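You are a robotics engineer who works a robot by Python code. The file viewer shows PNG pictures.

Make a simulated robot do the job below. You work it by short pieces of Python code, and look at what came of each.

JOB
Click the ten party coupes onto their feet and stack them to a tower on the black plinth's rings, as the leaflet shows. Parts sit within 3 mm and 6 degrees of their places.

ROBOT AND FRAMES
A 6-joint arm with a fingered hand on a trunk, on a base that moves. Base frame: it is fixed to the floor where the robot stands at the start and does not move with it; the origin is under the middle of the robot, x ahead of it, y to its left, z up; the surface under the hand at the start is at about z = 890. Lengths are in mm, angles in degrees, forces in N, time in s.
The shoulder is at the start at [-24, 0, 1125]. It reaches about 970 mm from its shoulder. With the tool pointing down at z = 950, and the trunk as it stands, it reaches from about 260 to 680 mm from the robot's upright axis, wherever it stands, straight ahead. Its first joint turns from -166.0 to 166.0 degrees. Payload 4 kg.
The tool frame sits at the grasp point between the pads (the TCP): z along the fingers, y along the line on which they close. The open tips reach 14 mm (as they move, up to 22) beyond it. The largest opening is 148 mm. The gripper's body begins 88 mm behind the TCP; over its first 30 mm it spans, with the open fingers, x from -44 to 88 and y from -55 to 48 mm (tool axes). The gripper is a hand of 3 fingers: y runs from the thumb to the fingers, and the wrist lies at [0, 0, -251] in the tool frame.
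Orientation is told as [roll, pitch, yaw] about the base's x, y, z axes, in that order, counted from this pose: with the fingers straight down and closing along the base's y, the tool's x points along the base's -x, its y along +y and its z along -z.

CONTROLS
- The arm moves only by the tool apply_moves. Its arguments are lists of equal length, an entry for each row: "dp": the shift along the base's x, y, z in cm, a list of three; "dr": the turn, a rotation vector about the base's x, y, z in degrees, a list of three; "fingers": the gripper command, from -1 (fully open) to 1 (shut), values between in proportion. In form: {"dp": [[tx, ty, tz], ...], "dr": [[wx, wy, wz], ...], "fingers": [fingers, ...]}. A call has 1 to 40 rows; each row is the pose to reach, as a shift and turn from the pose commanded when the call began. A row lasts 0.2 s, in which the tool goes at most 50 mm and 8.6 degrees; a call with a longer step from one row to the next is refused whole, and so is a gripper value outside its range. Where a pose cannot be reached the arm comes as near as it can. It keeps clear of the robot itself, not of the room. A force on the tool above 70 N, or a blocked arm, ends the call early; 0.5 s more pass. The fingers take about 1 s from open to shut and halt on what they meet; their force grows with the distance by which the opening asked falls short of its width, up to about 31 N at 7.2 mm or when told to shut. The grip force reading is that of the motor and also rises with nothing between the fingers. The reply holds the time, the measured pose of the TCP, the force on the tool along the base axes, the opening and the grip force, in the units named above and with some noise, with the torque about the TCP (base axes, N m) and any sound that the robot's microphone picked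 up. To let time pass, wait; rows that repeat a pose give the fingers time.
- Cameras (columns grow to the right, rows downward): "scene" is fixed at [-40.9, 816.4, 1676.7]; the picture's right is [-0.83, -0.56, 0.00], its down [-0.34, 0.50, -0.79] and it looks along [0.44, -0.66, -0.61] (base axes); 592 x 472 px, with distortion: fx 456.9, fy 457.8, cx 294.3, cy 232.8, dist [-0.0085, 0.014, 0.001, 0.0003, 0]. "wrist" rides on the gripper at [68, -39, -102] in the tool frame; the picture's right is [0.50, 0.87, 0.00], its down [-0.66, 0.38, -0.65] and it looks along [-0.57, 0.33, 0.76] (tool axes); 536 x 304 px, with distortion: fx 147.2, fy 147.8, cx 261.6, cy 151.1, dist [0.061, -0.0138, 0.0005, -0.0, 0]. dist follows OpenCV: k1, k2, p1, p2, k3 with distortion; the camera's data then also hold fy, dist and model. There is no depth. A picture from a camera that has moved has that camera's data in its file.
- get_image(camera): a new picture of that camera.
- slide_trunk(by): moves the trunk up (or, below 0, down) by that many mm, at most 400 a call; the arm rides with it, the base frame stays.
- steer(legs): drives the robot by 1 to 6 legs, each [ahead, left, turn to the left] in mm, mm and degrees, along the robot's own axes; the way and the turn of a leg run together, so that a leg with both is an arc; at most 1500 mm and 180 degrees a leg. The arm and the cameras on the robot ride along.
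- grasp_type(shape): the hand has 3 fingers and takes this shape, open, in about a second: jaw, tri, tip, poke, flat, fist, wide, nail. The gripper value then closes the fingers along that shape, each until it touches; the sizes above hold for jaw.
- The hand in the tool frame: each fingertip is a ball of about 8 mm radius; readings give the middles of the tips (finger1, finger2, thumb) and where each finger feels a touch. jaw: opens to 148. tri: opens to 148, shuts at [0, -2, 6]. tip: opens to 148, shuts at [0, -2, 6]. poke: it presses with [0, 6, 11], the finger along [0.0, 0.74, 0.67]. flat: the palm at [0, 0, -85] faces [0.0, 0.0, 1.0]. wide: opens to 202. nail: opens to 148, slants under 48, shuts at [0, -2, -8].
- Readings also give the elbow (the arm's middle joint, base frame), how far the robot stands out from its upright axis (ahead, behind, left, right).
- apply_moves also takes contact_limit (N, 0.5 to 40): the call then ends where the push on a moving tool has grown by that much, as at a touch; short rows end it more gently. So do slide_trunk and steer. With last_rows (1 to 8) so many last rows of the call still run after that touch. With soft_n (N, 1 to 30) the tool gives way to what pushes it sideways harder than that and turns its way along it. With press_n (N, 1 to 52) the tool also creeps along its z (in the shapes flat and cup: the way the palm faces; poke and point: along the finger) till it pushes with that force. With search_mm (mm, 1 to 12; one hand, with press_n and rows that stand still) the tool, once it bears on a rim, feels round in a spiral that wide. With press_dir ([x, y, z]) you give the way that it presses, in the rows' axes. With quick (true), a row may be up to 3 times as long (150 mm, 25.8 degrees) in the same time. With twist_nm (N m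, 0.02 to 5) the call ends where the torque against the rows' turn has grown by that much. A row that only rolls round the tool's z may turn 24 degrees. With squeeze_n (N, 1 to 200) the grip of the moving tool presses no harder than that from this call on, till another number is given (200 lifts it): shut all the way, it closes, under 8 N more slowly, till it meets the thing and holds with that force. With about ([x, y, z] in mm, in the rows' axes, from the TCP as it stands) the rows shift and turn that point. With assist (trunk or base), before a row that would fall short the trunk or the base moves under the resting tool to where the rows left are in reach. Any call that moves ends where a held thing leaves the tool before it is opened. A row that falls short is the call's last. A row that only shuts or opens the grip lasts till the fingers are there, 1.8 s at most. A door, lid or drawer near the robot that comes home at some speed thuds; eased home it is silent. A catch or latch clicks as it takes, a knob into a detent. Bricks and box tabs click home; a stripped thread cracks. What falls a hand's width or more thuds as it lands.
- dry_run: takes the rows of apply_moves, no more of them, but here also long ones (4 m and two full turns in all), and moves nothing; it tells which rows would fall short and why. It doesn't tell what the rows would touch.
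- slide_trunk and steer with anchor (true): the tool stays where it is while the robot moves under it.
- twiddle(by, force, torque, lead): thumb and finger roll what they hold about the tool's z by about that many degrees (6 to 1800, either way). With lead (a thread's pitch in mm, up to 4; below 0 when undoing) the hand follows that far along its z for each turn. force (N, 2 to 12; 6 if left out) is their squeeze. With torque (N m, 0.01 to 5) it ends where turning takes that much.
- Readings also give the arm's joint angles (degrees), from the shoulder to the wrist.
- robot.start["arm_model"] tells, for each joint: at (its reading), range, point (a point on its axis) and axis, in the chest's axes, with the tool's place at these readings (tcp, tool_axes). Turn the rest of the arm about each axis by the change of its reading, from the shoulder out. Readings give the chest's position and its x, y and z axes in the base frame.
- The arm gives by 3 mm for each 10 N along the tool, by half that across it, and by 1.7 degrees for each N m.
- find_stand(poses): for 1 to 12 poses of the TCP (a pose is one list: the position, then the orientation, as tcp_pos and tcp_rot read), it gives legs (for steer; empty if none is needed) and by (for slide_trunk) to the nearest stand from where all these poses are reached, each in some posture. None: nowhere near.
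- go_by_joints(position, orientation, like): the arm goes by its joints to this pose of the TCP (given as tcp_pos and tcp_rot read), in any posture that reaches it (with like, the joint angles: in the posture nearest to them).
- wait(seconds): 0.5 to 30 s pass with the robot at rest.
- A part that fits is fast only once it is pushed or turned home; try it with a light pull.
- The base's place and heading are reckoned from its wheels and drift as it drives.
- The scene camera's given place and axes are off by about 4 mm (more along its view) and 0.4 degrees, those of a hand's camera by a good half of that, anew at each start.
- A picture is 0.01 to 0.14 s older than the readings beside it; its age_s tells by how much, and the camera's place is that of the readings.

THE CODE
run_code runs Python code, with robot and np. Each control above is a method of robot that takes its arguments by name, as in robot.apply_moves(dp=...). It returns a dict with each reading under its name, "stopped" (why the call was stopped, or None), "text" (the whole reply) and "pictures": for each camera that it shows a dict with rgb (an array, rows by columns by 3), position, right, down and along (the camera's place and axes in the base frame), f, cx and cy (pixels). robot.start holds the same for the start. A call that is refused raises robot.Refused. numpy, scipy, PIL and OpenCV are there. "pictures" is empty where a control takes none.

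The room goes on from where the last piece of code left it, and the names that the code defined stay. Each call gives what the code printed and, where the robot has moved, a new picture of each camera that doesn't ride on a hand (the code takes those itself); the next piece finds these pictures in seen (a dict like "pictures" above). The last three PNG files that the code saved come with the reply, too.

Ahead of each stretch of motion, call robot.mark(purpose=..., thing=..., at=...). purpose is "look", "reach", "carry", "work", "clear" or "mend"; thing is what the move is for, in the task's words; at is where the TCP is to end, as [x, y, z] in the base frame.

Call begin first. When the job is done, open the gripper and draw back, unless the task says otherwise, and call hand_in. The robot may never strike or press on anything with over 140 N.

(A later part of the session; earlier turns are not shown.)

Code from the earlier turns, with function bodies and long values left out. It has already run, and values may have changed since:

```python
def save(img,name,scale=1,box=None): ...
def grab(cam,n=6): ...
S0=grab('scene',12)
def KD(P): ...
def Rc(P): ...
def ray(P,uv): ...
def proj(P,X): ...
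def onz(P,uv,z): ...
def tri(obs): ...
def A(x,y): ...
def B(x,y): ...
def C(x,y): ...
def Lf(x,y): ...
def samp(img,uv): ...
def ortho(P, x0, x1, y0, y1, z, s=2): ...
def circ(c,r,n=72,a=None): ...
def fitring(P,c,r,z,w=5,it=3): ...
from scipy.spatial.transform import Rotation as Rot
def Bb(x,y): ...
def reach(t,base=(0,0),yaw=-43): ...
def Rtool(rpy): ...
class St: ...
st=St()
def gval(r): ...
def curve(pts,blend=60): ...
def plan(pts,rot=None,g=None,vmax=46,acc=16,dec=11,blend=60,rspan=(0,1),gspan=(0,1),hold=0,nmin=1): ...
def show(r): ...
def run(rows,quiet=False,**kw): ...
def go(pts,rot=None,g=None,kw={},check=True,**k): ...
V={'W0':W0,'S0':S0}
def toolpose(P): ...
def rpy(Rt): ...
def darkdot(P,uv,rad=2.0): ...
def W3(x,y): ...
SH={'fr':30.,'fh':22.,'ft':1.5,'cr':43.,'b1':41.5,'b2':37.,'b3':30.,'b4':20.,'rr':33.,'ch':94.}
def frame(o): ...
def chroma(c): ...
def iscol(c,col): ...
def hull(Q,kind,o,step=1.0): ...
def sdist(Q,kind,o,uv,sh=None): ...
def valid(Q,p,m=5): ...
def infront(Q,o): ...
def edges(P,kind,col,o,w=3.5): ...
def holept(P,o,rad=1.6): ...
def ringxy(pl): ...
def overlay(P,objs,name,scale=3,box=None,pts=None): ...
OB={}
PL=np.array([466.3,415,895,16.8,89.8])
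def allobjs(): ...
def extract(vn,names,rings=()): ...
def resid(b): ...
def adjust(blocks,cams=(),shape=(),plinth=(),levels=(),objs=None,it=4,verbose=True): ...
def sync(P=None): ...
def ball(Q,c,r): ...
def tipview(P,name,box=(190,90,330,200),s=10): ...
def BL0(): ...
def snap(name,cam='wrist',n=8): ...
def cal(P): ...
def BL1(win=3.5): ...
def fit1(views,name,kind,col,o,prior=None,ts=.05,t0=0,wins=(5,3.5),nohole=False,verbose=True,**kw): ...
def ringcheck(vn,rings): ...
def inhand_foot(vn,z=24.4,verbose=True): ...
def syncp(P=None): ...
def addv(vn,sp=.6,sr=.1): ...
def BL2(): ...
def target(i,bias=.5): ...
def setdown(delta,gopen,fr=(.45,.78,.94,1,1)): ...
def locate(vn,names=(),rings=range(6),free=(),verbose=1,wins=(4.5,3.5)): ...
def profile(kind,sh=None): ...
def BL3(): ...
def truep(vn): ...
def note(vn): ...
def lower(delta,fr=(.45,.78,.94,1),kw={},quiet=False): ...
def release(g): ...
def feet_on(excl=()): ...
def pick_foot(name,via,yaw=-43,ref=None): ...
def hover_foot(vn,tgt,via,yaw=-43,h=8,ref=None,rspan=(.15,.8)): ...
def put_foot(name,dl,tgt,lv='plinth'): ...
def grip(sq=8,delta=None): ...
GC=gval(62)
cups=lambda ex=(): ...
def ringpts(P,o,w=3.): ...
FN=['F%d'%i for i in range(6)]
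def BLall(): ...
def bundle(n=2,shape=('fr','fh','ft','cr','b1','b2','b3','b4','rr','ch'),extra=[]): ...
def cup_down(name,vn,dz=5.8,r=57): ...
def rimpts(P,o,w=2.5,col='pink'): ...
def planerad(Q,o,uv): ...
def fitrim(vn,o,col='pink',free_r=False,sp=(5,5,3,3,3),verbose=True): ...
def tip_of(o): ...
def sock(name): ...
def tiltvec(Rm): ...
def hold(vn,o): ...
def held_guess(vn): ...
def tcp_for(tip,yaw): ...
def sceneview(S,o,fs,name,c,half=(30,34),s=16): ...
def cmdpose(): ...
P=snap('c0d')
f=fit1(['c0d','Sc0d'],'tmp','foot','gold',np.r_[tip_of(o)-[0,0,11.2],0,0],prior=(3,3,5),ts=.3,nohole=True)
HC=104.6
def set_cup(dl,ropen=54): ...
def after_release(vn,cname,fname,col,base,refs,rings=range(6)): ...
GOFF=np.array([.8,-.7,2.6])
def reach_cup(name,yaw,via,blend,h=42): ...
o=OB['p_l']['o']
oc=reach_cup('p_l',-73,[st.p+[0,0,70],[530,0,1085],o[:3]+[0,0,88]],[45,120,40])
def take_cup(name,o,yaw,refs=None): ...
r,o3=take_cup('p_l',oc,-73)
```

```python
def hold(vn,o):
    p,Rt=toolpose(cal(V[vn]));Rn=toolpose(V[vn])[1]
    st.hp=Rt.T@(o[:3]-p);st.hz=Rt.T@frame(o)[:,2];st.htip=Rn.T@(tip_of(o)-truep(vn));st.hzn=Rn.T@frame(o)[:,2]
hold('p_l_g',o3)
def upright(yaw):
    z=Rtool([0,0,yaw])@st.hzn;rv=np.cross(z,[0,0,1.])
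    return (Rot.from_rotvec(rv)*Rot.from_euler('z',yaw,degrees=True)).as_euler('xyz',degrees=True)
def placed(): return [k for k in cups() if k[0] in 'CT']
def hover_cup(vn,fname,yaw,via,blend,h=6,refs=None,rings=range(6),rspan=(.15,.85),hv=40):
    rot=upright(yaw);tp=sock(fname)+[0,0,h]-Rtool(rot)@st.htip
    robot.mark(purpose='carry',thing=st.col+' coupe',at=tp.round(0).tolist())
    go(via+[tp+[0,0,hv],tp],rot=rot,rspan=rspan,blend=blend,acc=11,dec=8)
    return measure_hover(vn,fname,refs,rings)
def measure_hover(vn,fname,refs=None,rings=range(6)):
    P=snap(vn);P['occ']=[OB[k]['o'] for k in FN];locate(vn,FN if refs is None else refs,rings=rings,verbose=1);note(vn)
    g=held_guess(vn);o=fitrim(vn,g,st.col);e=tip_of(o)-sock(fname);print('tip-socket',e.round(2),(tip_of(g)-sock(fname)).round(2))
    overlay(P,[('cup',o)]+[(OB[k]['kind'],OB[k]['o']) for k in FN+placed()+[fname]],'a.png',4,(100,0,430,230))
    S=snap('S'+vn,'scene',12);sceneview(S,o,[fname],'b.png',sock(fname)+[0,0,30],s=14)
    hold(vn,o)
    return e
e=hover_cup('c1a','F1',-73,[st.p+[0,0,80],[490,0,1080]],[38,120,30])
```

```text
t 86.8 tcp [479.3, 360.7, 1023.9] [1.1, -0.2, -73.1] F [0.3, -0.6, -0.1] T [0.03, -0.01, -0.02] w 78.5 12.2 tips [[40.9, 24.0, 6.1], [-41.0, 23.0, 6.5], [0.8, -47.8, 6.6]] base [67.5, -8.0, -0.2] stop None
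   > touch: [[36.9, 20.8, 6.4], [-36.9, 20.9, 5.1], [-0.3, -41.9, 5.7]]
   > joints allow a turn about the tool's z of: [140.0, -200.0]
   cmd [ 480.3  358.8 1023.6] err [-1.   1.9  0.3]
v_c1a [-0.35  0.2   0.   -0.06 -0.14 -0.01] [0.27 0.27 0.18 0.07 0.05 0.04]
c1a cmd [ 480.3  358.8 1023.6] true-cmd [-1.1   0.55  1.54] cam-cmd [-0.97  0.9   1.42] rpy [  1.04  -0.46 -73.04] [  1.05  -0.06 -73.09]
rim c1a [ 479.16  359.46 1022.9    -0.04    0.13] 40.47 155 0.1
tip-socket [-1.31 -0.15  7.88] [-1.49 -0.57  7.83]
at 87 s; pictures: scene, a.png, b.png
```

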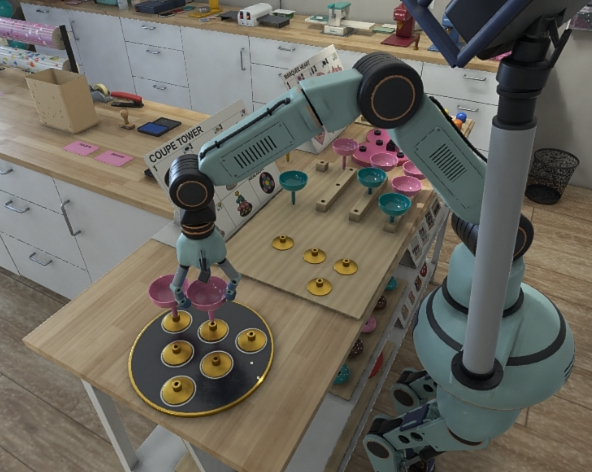

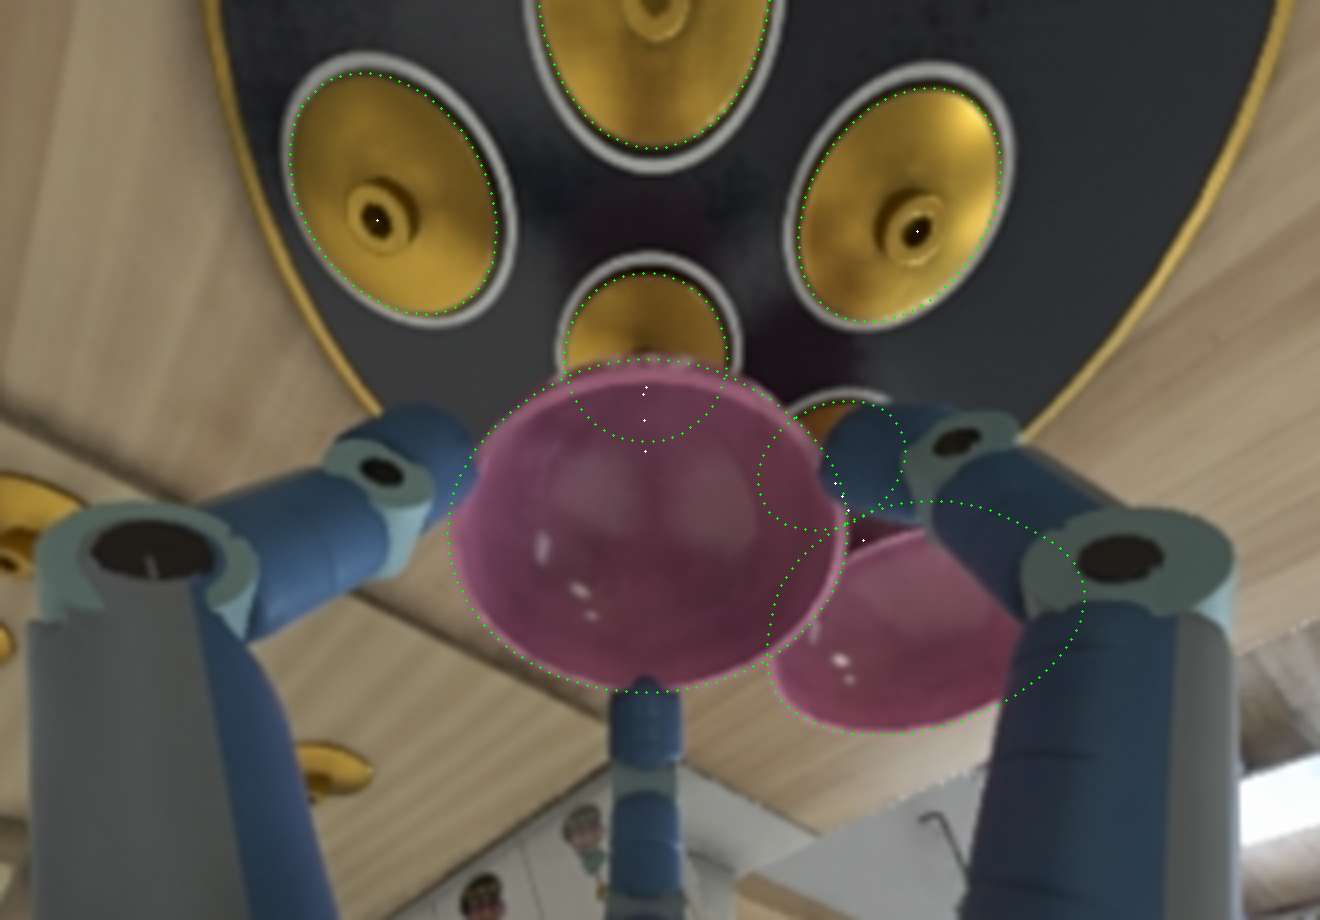

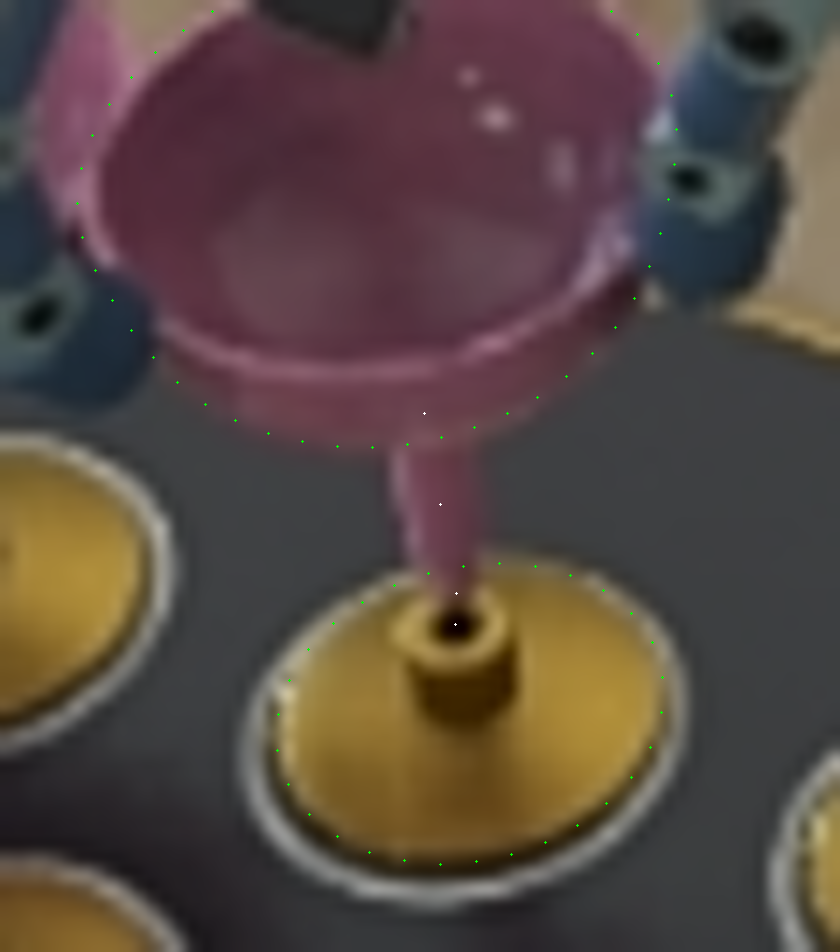

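```python
def insert(e,limit=5,over=3.5,step=1.5):
    assert np.abs(e[:2]).max()<4 and 3<e[2]<11,e
    total=e[2]+10.4+over;robot.mark(purpose='work',thing=st.col+' coupe',at=(st.p-[e[0],e[1],e[2]+10.4]).round(0).tolist())
    a=e[2]-1.5;zs=[a*.4,a*.75,a];n=int(np.ceil((total-a)/step));zs+=list(a+(total-a)*np.arange(1,n+1)/n)
    rows=dict(dp=[[*(-e[:2]/10*min(1,(i+1)/2)),-z/10] for i,z in enumerate(zs)],dr=[[0,0,0]]*len(zs),fingers=[1]*len(zs))
    r=run(rows,contact_limit=limit)
    if r['stopped']:
        t=np.array(robot.dry_run(dp=[[0,0,0]],dr=[[0,0,0]],fingers=[1])['fingertips at the last pose, as now bent (base frame)'])
        st.p[2]=t[:,2].mean()+np.array(r['fingertips'])[:,2].mean();print('cmd z now',st.p[2])
    return r
def seat(vn,fname,refs,rings=range(6)):
    P=snap(vn);P['occ']=[OB[k]['o'] for k in FN];locate(vn,refs,rings=rings,verbose=0);note(vn)
    o=fitrim(vn,held_guess(vn),st.col);e=tip_of(o)-sock(fname);print('seat tip-socket',e.round(2));return o,e
def pull(vn,fname,o,tgt,refs,rings=range(6),lift=5.,scene=True):
    d=np.r_[np.clip(tgt[:2]-tip_of(o)[:2],-2.5,2.5),lift]/10
    run(dict(dp=[[0,0,d[2]*.55],[d[0]*.7,d[1]*.7,d[2]*.9],d.tolist()],dr=[[0,0,0]]*3,fingers=[1]*3))
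    P=snap(vn);P['occ']=[OB[k]['o']+[0,0,lift*(k==fname),0,0] for k in FN];locate(vn,refs,rings=rings,verbose=0);note(vn);o=fitrim(vn,held_guess(vn),st.col)
    S=snap('S'+vn,'scene',12)
    g=np.r_[o[:3]-frame(o)[:,2]*HC,o[3:]]
    f=fit1([vn,'S'+vn] if scene else [vn],'tmp','foot','gold',g,prior=(1,1,5),ts=.3,t0=o[3:],nohole=True);OB.pop('tmp')
    print('foot-target',None if f is None else (f[:3]-tgt).round(2),'model',(g[:3]-tgt).round(2))
    u=proj(cal(S),g[:3]+[0,0,15])[0].astype(int);box=(u[0]-28,u[1]-28,u[0]+28,u[1]+28)
    OB['tmp']=dict(o=g);overlay(S,[('foot',g)],'b.png',14,box);OB.pop('tmp')
    overlay(P,[('cup',o),('foot',g)]+[(OB[k]['kind'],OB[k]['o']) for k in placed()],'a.png',4,(100,0,430,230))
    return tgt-g[:3],f,g
r=insert(e)
refs=['F2','F3','F4','F5']
o,e2=seat('c1b','F1',refs)
assert 'snap' in r['text'] and e2[2]<-9.3
dl,f,g=pull('c1c','F1',o,target(1),refs,[2,3,4,5])
```

```text
t 90.0 tcp [480.5, 357.7, 1007.2] [1.1, -0.1, -73.1] F [-0.2, -0.3, 1.7] T [0.03, 0.05, -0.01] w 78.5 12.0 tips [[40.9, 24.0, 6.1], [-41.0, 23.8, 6.2], [0.8, -47.8, 6.6]] base [67.5, -8.0, -0.2] stop stopped in row 14: the force on the tool changed by as much as was asked; the commanded pose now lies on the row's line, as far along as the tool got
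   > touch: [[37.3, 21.1, 6.2], [-36.1, 19.9, 6.1], [-0.2, -41.5, 6.1]]
   > joints allow a turn about the tool's z of: [140.0, -200.0]
   > heard: snap
   > stopped in row 14: the force on the tool changed by as much as was asked; the commanded pose now lies on the row's line, as far along as the tool got
   cmd [ 481.6  359.  1001.8] err [-1.1 -1.3  5.4]
cmd z now 1006.3
c1b cmd [ 481.6  359.  1006.3] true-cmd [-1.14 -0.16  0.91] cam-cmd [-0.46  0.63  0.48] rpy [  1.11  -0.54 -73.07] [  1.16  -0.15 -73.12]
rim c1b [ 480.38  359.05 1005.01   -0.34    0.06] 40.47 152 0.083
seat tip-socket [  0.03  -1.06 -10.01]
t 90.9 tcp [480.5, 361.9, 1011.3] [1.1, -0.2, -73.1] F [1.2, -0.3, -1.0] T [0.0, -0.01, 0.03] w 78.5 11.8 tips [[40.9, 24.0, 6.1], [-41.0, 23.8, 6.2], [0.8, -47.8, 6.6]] base [67.5, -8.0, -0.2] stop None
   > touch: [[36.8, 20.9, 6.6], [-36.2, 22.4, 6.9], [0.2, -42.7, 6.1]]
   > joints allow a turn about the tool's z of: [140.0, -200.0]
   cmd [ 481.5  361.3 1011.3] err [-1.   0.6  0. ]
c1c cmd [ 481.5  361.3 1011.3] true-cmd [-0.74 -0.12 -0.18] cam-cmd [-0.04 -0.35 -1.43] rpy [  1.06  -0.45 -73.05] [  1.08  -0.1  -73.26]
rim c1c [ 481.05  361.65 1008.67   -0.41    0.01] 40.47 154 0.09
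tmp [481.4  361.27 903.71  -0.53  -0.12] [0.13 0.13 0.38 0.28 0.28] [('c1c', 's', 61, 0.06), ('Sc1c', 's', 67, 0.15)]
foot-target [1.13 0.5  3.81] model [0.77 0.12 4.17]
at 91 s; pictures: scene, b.png, a.png
```

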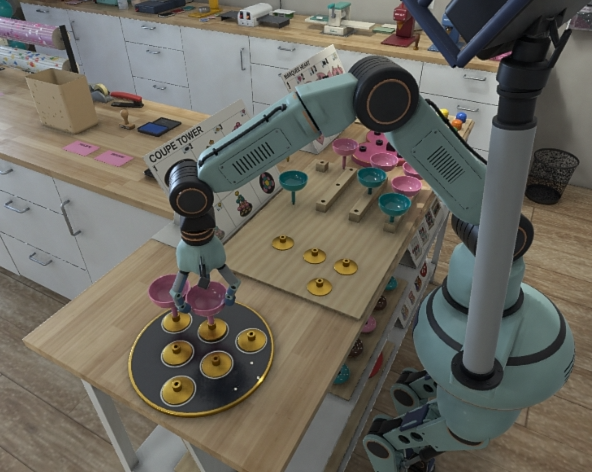

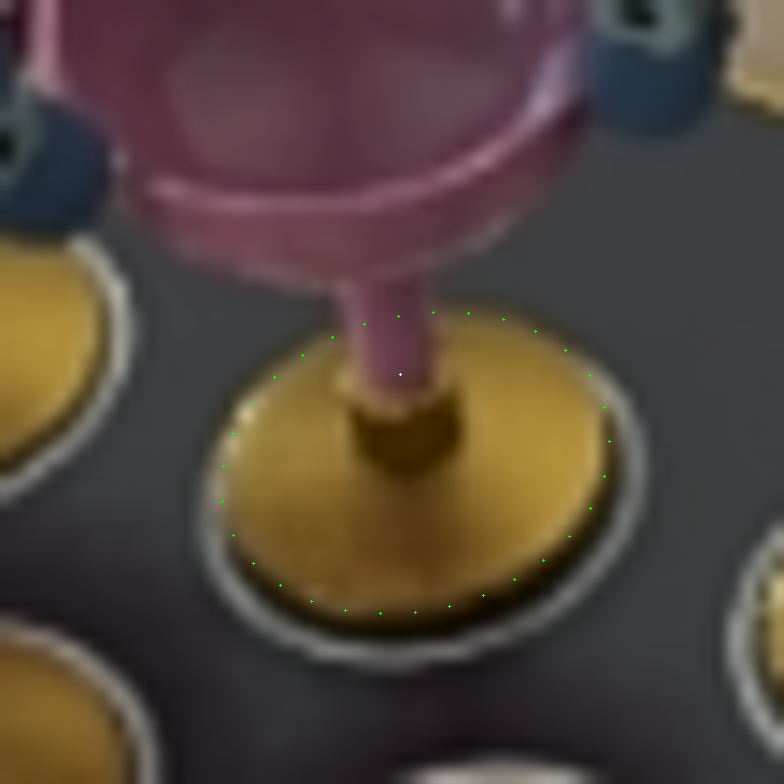

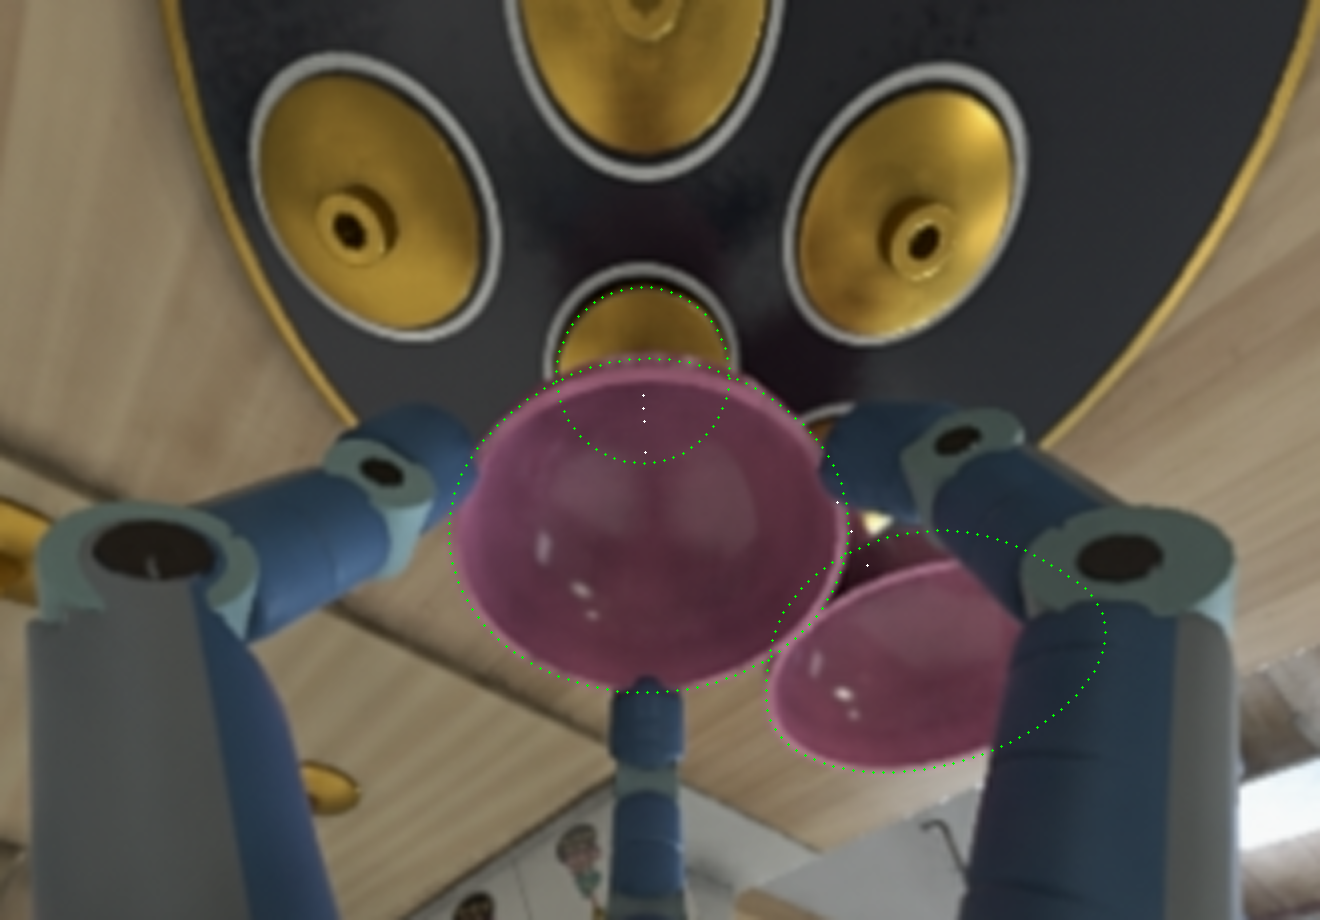

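```python
set_cup(dl+[-.2,-.2,-.4])
o=after_release('c1d','C1','F1','pink',target(1),refs,[2,3,4,5]);print('rim-ring',(o[:3]-ringxy(PL)[1]).round(2))
print('heart leaflet corner',onz(cal(S0),(317.5,153),892).round(0))
o=OB['p_f']['o']
oc=reach_cup('p_f',-43,[st.p+[0,0,70],[520,-50,1085],o[:3]+[-8,8,80]],[45,120,40])
```

```text
t 92.4 tcp [479.6, 361.6, 1006.1] [1.1, -0.1, -73.1] F [-0.3, 0.0, -0.1] T [-0.01, 0.01, -0.04] w 92.0 0.1 tips [[47.2, 26.7, 5.7], [-46.3, 26.8, 6.6], [0.6, -53.6, 5.9]] base [67.5, -8.0, -0.2] stop None
   > joints allow a turn about the tool's z of: [140.0, -200.0]
   cmd [ 480.6  360.9 1006.7] err [-1.   0.7 -0.6]
c1d cmd [ 480.6  360.9 1006.7] true-cmd [-0.36  0.03 -0.19] cam-cmd [ 1.14  0.54 -2.  ] rpy [  1.06  -0.45 -73.06] [  1.14  -0.03 -73.23]
rim c1d [ 480.33  361.22 1004.84   -0.31    0.14] 40.47 175 0.117
rim-ring [  0.21  -0.03 104.93]
heart leaflet corner [[ 723. -470.  892.]]
t 97.5 tcp [583.7, -412.5, 1034.3] [0.1, -0.1, -43.0] F [0.3, -0.1, 0.7] T [0.0, -0.01, 0.0] w 107.6 0.1 tips [[54.3, 31.2, 6.3], [-54.3, 31.2, 5.8], [0.4, -62.0, 6.5]] base [67.5, -8.0, -0.2] stop None
   > joints allow a turn about the tool's z of: [250.0, -80.0]
   cmd [ 584.8 -412.4 1034.8] err [-1.1 -0.1 -0.5]
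p_f_h cmd [ 584.8 -412.4 1034.8] true-cmd [-1.76 -0.41 -0.16] cam-cmd [-0.88 -0.93 -0.25] rpy [  0.18  -0.34 -42.79] [  0.1   -0.09 -43.01]
rim p_f_h [ 582.86 -411.54  994.45   -0.      0.19] 40.47 178 0.066
tmp [ 582.67 -411.52  994.83   -0.02   -0.09] [0.12 0.1  0.29 0.25 0.26] [('p_f_h', 's', 246, 0.05)]
map [ 584.76 -412.42  992.83   -0.43   -0.  ]
at 97 s; pictures: scene, a.png
```

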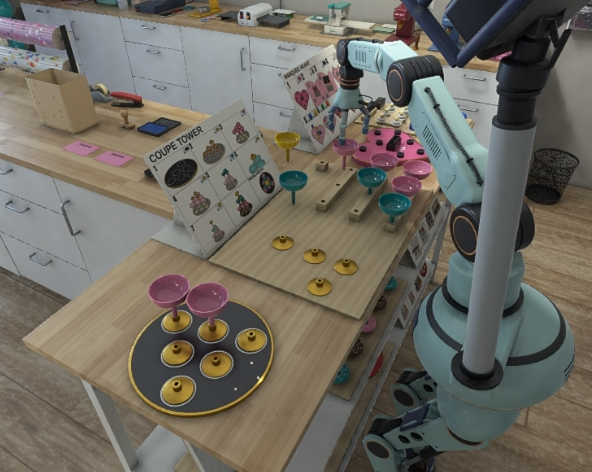

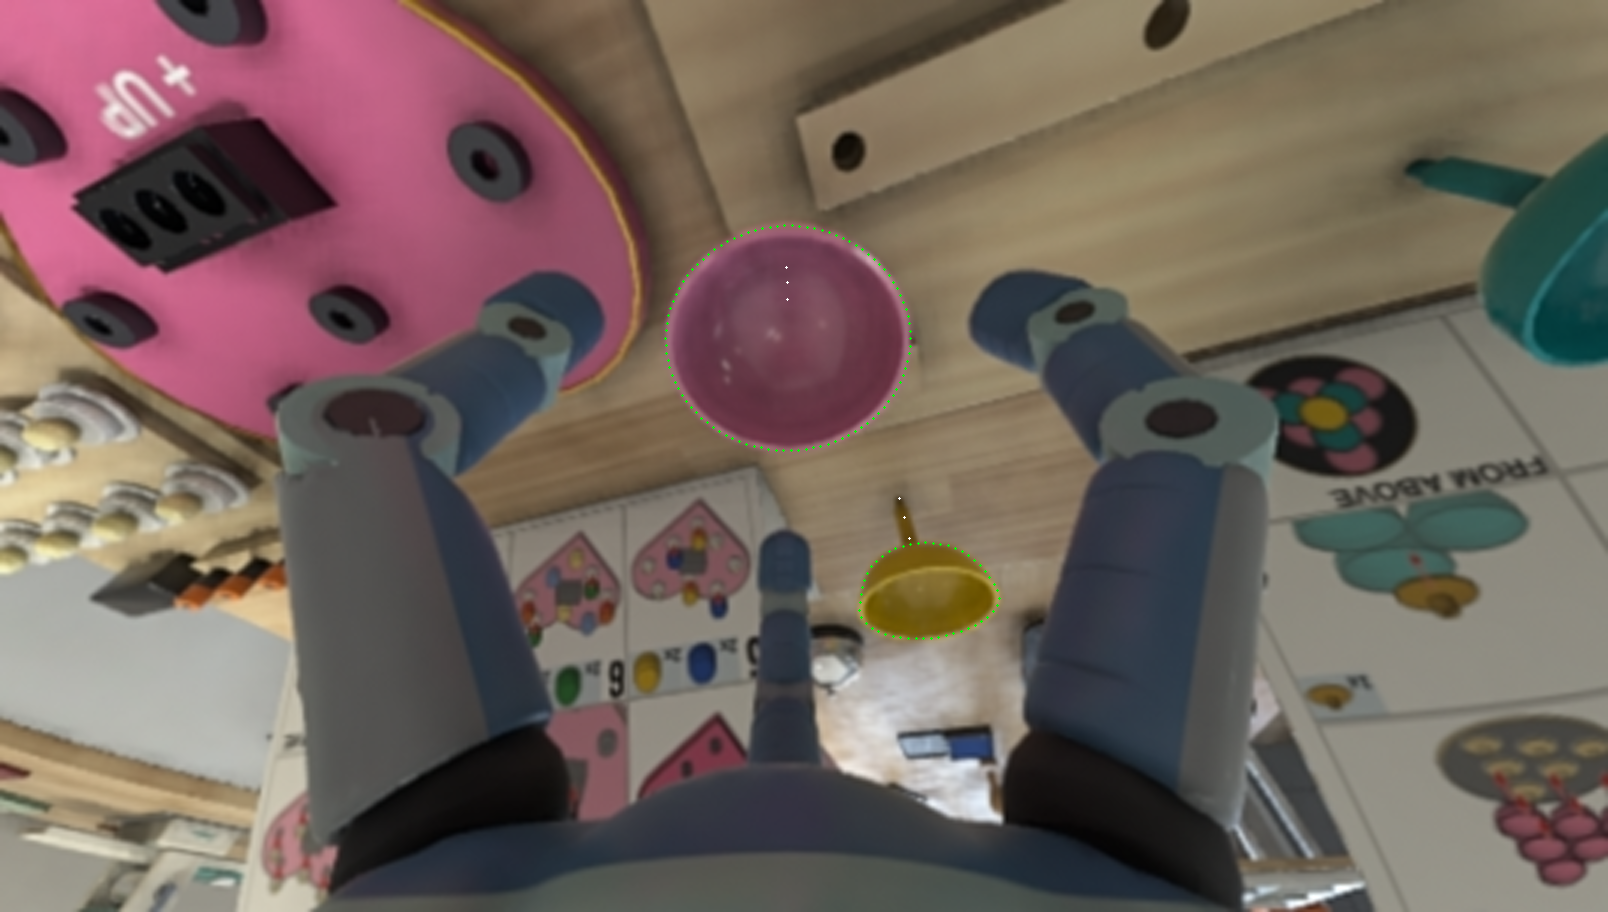

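```python
r,o3=take_cup('p_f',oc,-43)
assert r['gripper_force']>9 and np.abs(o3[3:]).max()<3
e=hover_cup('c3a','F3',-43,[st.p+[-4,4,85],[500,-100,1115]],[40,150,34],refs=['F2','F3','F4','F5'],rings=[2,3,4,5],hv=98)
```

```text
dl [  0.93   1.26 -37.62]
t 99.8 tcp [583.9, -410.5, 997.1] [0.1, -0.1, -43.0] F [0.5, 0.2, -1.0] T [-0.02, 0.01, 0.0] w 79.6 11.9 tips [[40.8, 23.6, 6.4], [-42.0, 24.1, 6.3], [-0.1, -47.9, 6.2]] base [67.5, -8.0, -0.2] stop None
   > mean force: [-0.16, -0.07, -0.12]
   > touch: [[37.2, 22.2, 6.2], [-36.9, 20.5, 5.3], [0.6, -41.9, 6.0]]
   > joints allow a turn about the tool's z of: [250.0, -80.0]
   cmd [ 585.7 -411.2  997.2] err [-1.8  0.7 -0.1]
p_f_g cmd [ 585.7 -411.2  997.2] true-cmd [-1.36  1.29 -0.54] cam-cmd [-0.39  0.98 -1.01] rpy [  0.24  -0.44 -42.82] [  0.1   -0.11 -43.02]
rim p_f_g [ 584.49 -409.28  994.38   -1.32    0.28] 40.47 162 0.085
rim-tcp [ 0.16  0.6  -2.29] tip moved [ 1.18  0.12 -0.05] htip [-0.66 -1.5  95.48]
t 105.6 tcp [501.3, 445.8, 1023.1] [1.2, 0.6, -43.3] F [0.9, 0.6, -0.9] T [-0.01, -0.01, 0.0] w 78.2 11.3 tips [[40.5, 23.0, 5.2], [-41.4, 23.2, 6.1], [-0.1, -46.7, 6.1]] base [67.5, -8.0, -0.2] stop None
   > touch: [[36.2, 20.8, 6.2], [-36.7, 20.5, 5.7], [0.4, -42.0, 5.8]]
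   > joints allow a turn about the tool's z of: [170.0, -170.0]
   cmd [ 501.8  447.  1023.3] err [-0.5 -1.2 -0.2]
v_c3a [ 0.71 -0.35 -0.81  0.03 -0.03 -0.08] [0.26 0.26 0.21 0.08 0.05 0.04]
c3a cmd [ 501.8  447.  1023.3] true-cmd [-0.83 -0.74 -0.12] cam-cmd [-0.21 -1.6  -0.52] rpy [  1.26   0.36 -43.07] [  1.27   0.67 -43.26]
rim c3a [ 501.17  446.35 1021.49    0.04    0.18] 40.47 153 0.103
tip-socket [-1.14 -1.2   6.45] [-1.32 -0.98  5.75]
at 106 s; pictures: scene, a.png, b.png
```

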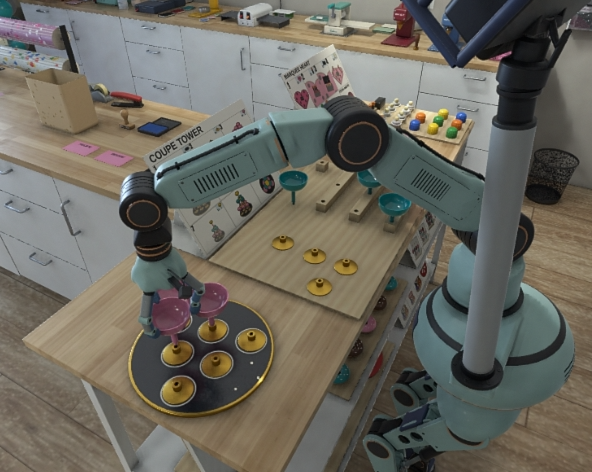

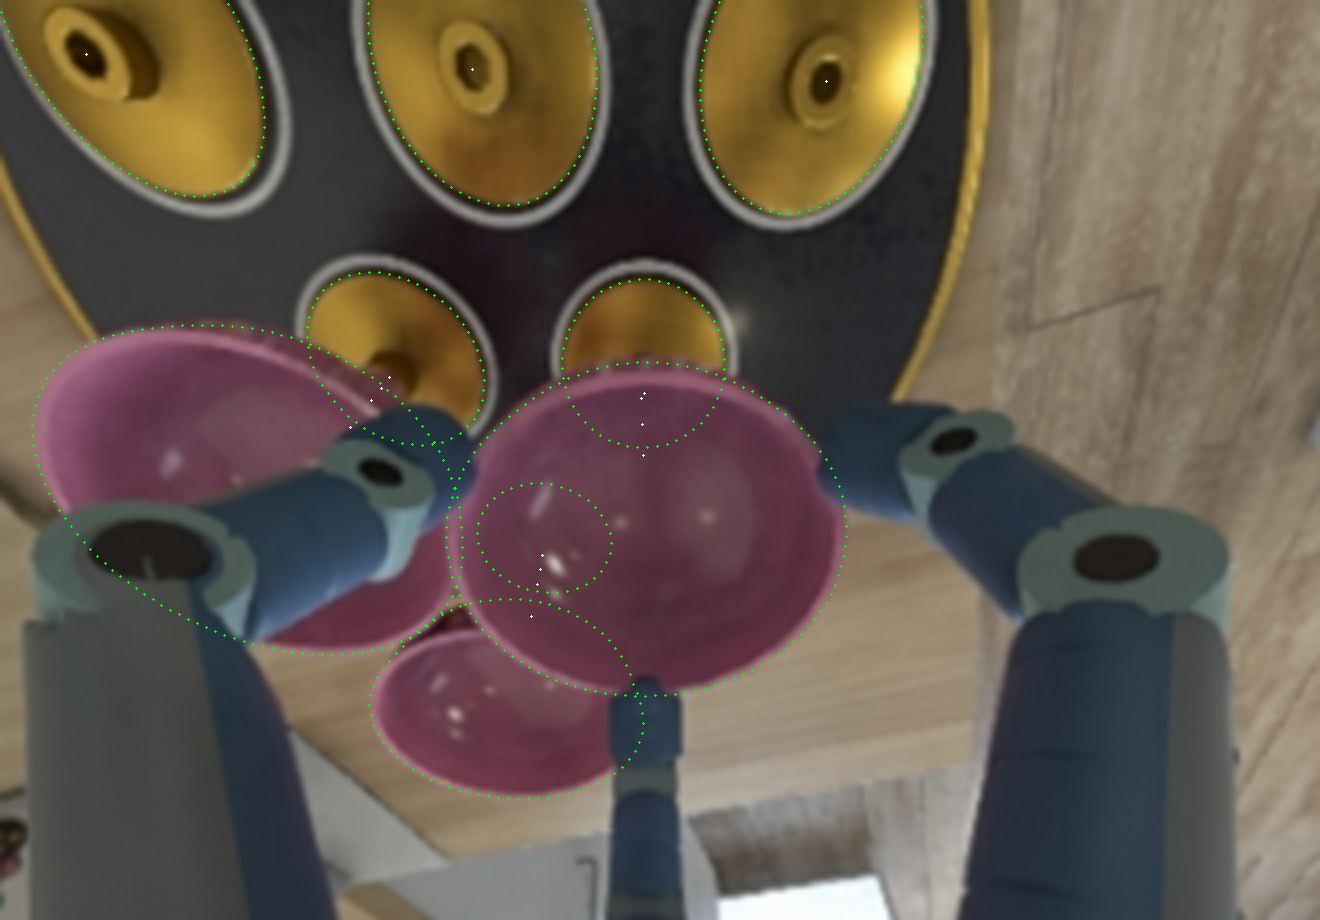

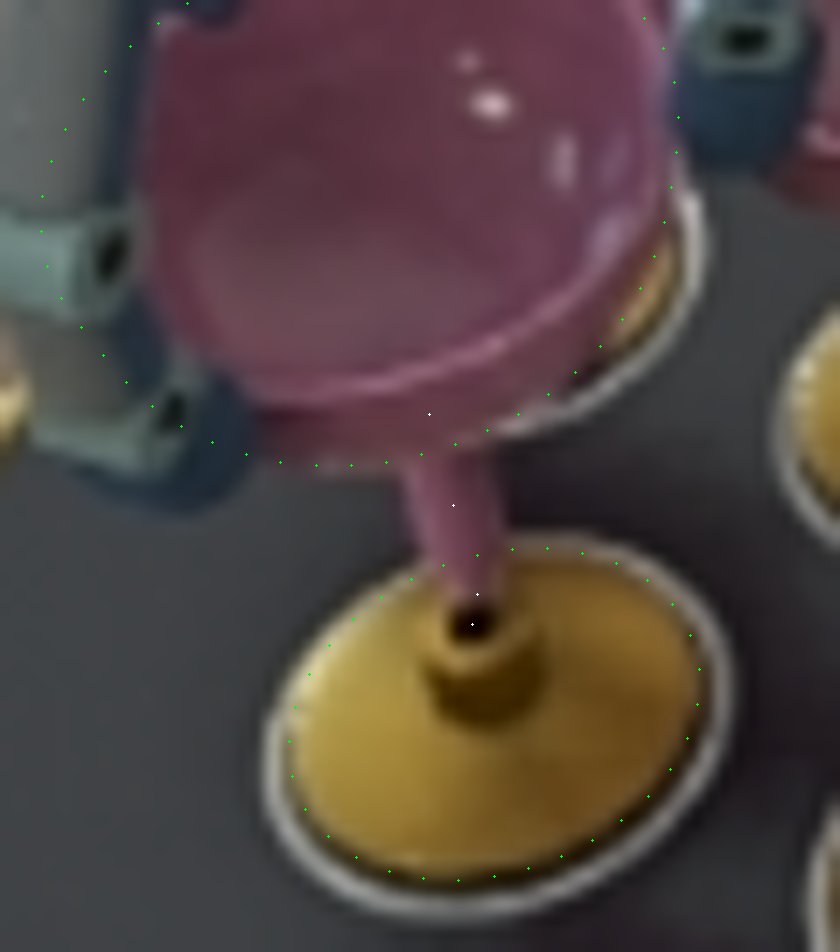

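```python
r=insert(e+[0,-.5,0])
refs=['F2','F4','F5']
o,e2=seat('c3b','F3',refs,[2,4,5])
assert 'snap' in r['text'] and e2[2]<-9.3
dl,f,g=pull('c3c','F3',o,target(3),refs,[2,4,5])
```

```text
t 109.0 tcp [500.9, 448.5, 1005.2] [1.2, 0.5, -43.3] F [0.4, -1.1, 1.2] T [0.0, 0.0, -0.02] w 78.2 11.9 tips [[40.5, 23.0, 5.2], [-41.2, 23.3, 5.8], [0.6, -46.4, 4.6]] base [67.5, -8.0, -0.2] stop stopped in row 14: the force on the tool changed by as much as was asked; the commanded pose now lies on the row's line, as far along as the tool got
   > touch: [[35.4, 21.2, 5.6], [-37.0, 20.7, 5.9], [-0.5, -41.6, 5.6]]
   > joints allow a turn about the tool's z of: [170.0, -170.0]
   > heard: snap
   > stopped in row 14: the force on the tool changed by as much as was asked; the commanded pose now lies on the row's line, as far along as the tool got
   cmd [ 503.   448.7 1003. ] err [-2.1 -0.2  2.2]
cmd z now 1005.5333333333334
c3b cmd [ 503.   448.7 1005.5] true-cmd [-0.8  -0.45  0.48] cam-cmd [-0.54 -0.73 -1.03] rpy [  1.32   0.3  -43.07] [  1.31   0.69 -43.26]
rim c3b [ 502.44  448.35 1004.55    0.01   -0.08] 40.47 157 0.109
seat tip-socket [  0.56   0.76 -10.48]
t 109.6 tcp [502.4, 450.2, 1009.1] [1.2, 0.6, -43.3] F [0.5, 0.1, -0.3] T [0.01, -0.01, 0.0] w 78.2 12.0 tips [[40.5, 23.0, 5.2], [-41.2, 23.3, 5.8], [0.4, -47.7, 6.5]] base [67.5, -8.0, -0.2] stop None
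   > touch: [[35.3, 21.0, 6.0], [-37.4, 20.9, 5.4], [0.2, -42.6, 6.9]]
   > joints allow a turn about the tool's z of: [170.0, -170.0]
   cmd [ 502.1  448.7 1010.5] err [ 0.3  1.5 -1.4]
c3c cmd [ 502.1  448.7 1010.5] true-cmd [-0.86  0.57 -0.13] cam-cmd [-1.58  0.35 -1.26] rpy [  1.33   0.1  -43.06] [  1.28   0.53 -43.23]
rim c3c [ 501.49  449.32 1009.      0.02   -0.19] 40.47 154 0.114
tmp [502.24 449.04 904.13   0.02  -0.4 ] [0.14 0.11 0.39 0.28 0.28] [('c3c', 's', 60, 0.04), ('Sc3c', 's', 73, 0.11)]
foot-target [0.54 0.64 4.22] model [0.13 0.96 4.49]
at 110 s; pictures: scene, b.png, a.png
```

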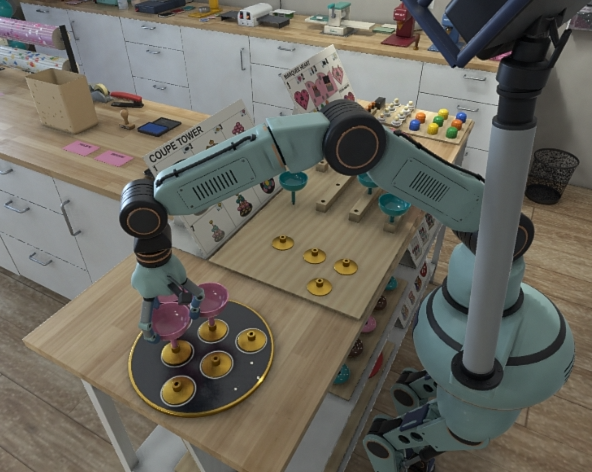

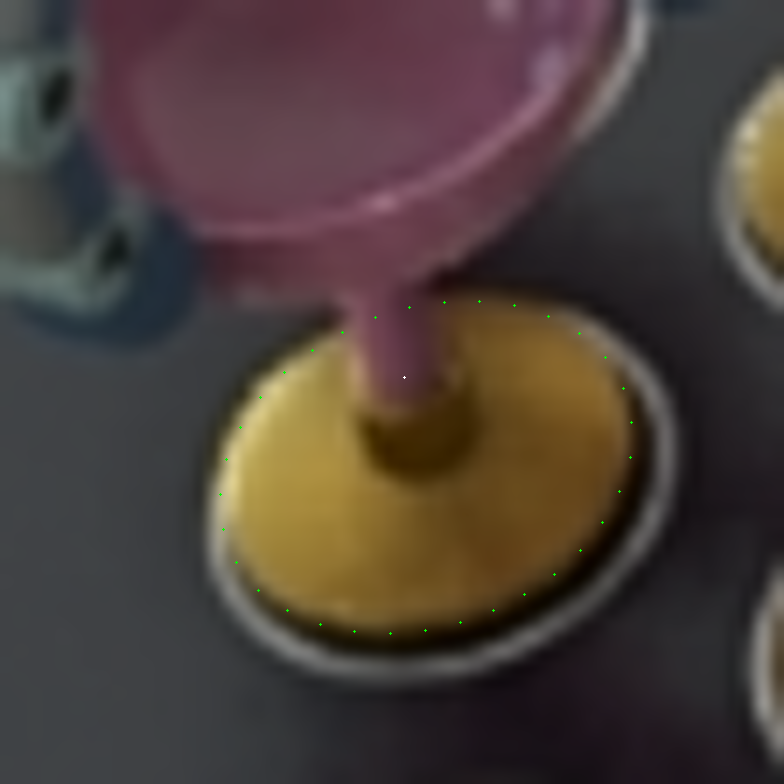

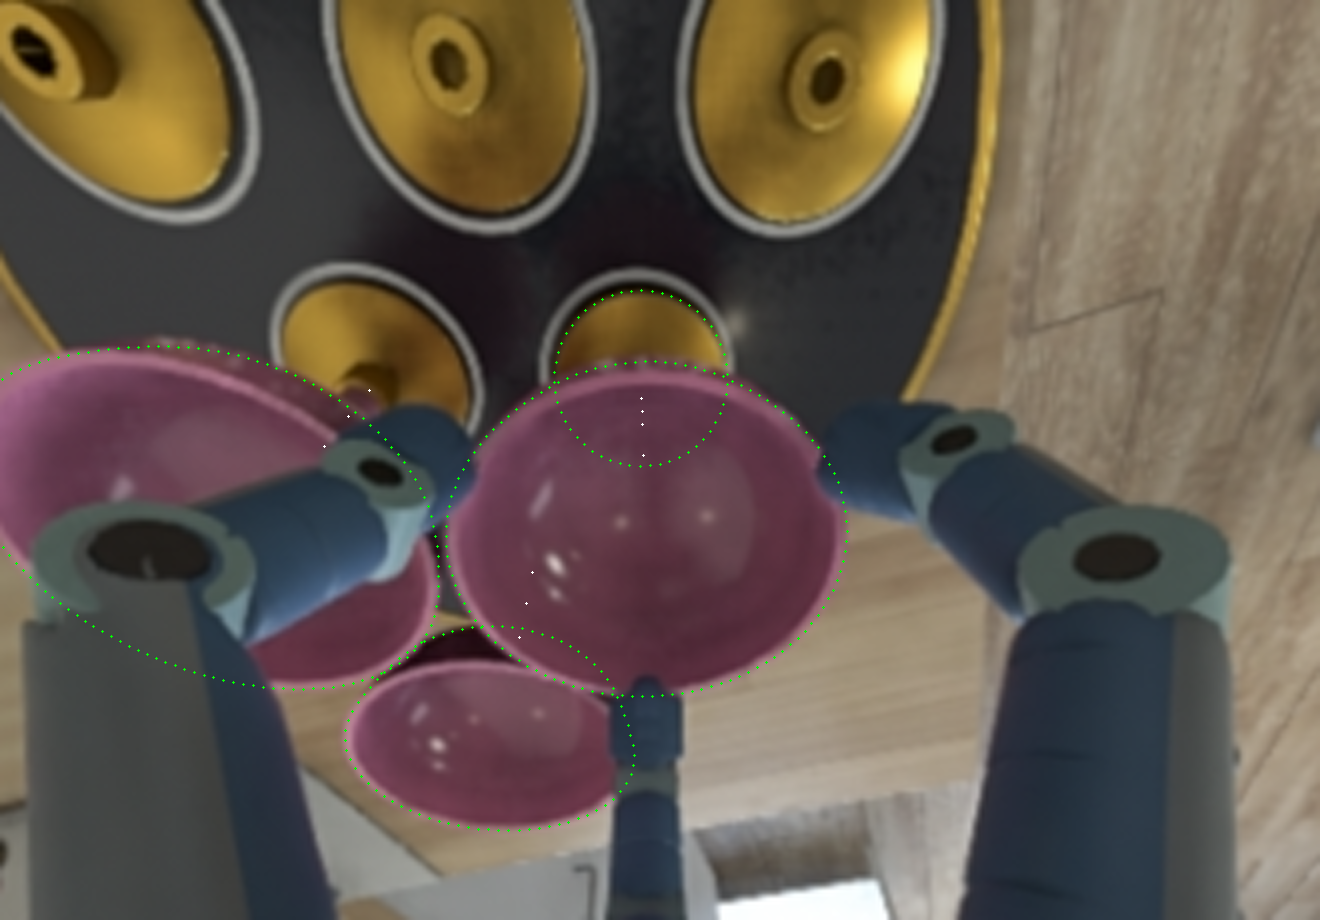

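```python
set_cup(dl*[1,.8,1]+[-.1,0,-.4],52.3)
o=after_release('c3d','C3','F3','pink',target(3),refs,[2,4,5]);print('rim-ring',(o[:3]-ringxy(PL)[3]).round(2))
def neigh(vn,names):
    for k in names:
        o=fitrim(vn,OB[k]['o'],OB[k]['col'],sp=(3,3,.3,.3,.3),verbose=False);print(k,'moved',(o[:3]-OB[k]['o'][:3]).round(2))
neigh('c3c',['C0','C1']);neigh('c3d',['C0','C1'])
overlay(V['c3d'],[(OB[k]['kind'],OB[k]['o']) for k in placed()],'b.png',5,(80,60,380,230))
```

```text
t 111.1 tcp [501.0, 448.2, 1006.5] [1.2, 0.6, -43.3] F [0.2, 0.8, 0.3] T [0.0, 0.0, 0.0] w 87.8 0.1 tips [[44.3, 26.0, 5.8], [-45.0, 25.9, 6.0], [0.2, -51.7, 5.8]] base [67.5, -8.0, -0.2] stop None
   > joints allow a turn about the tool's z of: [170.0, -170.0]
   cmd [ 501.9  447.9 1005.6] err [-0.9  0.3  0.9]
c3d cmd [ 501.9  447.9 1005.6] true-cmd [-1.08  0.21  0.79] cam-cmd [-1.81 -0.6  -0.43] rpy [  1.35   0.2  -43.04] [  1.29   0.59 -43.24]
rim c3d [ 501.12  448.12 1004.82    0.08   -0.05] 40.47 176 0.103
rim-ring [ -0.23   0.09 104.91]
C0 moved [-0.32  0.05  0.12]
C1 moved [-0.46  0.29  0.09]
C0 moved [ 0.06 -0.3  -0.22]
C1 moved [-0.32  0.09 -0.02]
at 111 s; pictures: scene, b.png
```

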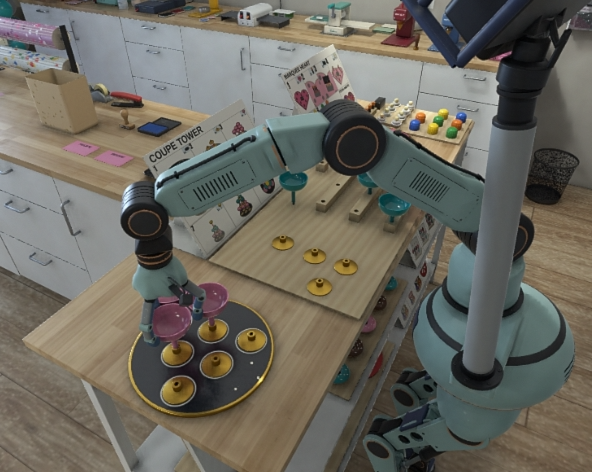

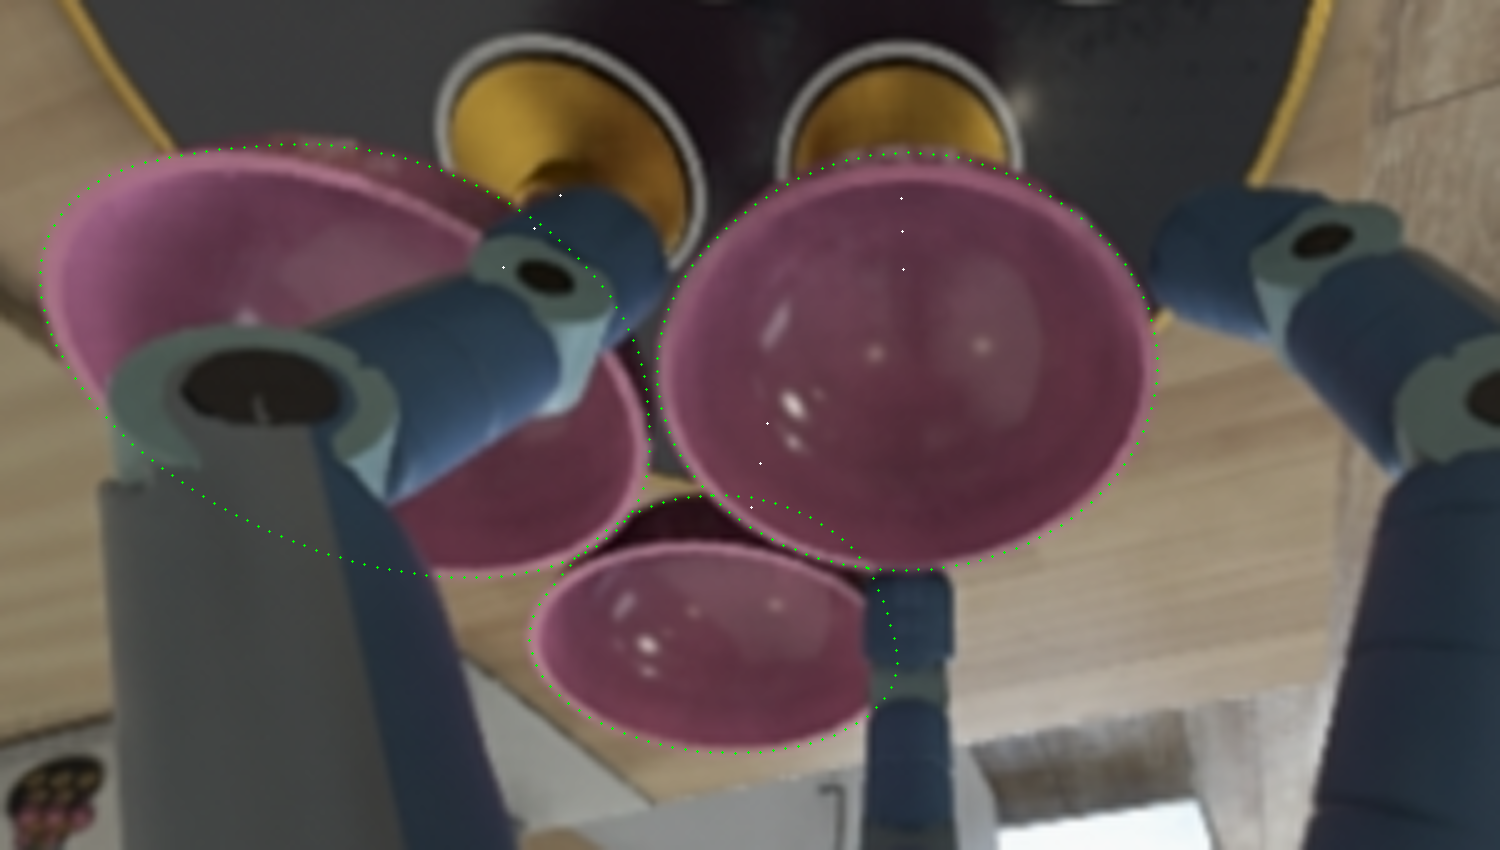

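```python
def scenecheck(vn,names,box=(115,225,300,425),s=6):
    S=snap(vn,'scene',10);out={}
    for k in names:
        o=fitrim_s(vn,OB[k]['o'],OB[k]['col']);out[k]=o
    overlay(S,[(OB[k]['kind'],OB[k]['o']) for k in names],'b.png',s,box)
def fitrim_s(vn,o,col): return o
o=OB['p_r3']['o']
oc=reach_cup('p_r3',-100,[st.p+[0,0,78],[440,-50,1085],o[:3]+[0,0,85]],[38,150,40])
scenecheck('S2',placed()+FN)
```

```text
t 116.7 tcp [327.3, -396.2, 1036.3] [0.0, 0.1, -100.1] F [0.2, 0.1, -0.1] T [-0.03, 0.03, 0.0] w 107.6 0.1 tips [[53.2, 30.4, 5.8], [-54.3, 30.9, 5.8], [-0.1, -61.4, 5.9]] base [67.5, -8.0, -0.2] stop None
   > joints allow a turn about the tool's z of: [220.0, -120.0]
   cmd [ 329.6 -396.1 1035.7] err [-2.3 -0.1  0.6]
p_r3_h cmd [ 329.6 -396.1 1035.7] true-cmd [-2.35  1.28  0.33] cam-cmd [-1.12  0.42  0.01] rpy [  -0.03   -0.22 -100.06] [  -0.2     0.11 -100.1 ]
rim p_r3_h [ 330.56 -396.9   992.2    -0.68    1.78] 40.47 138 0.075
tmp [ 329.42 -395.86  994.06   -0.11   -0.02] [0.11 0.13 0.31 0.27 0.26] [('p_r3_h', 's', 240, 0.1)]
map [ 329.58 -396.15  993.72    0.23    0.17]
at 117 s; pictures: scene, a.png, b.png
```

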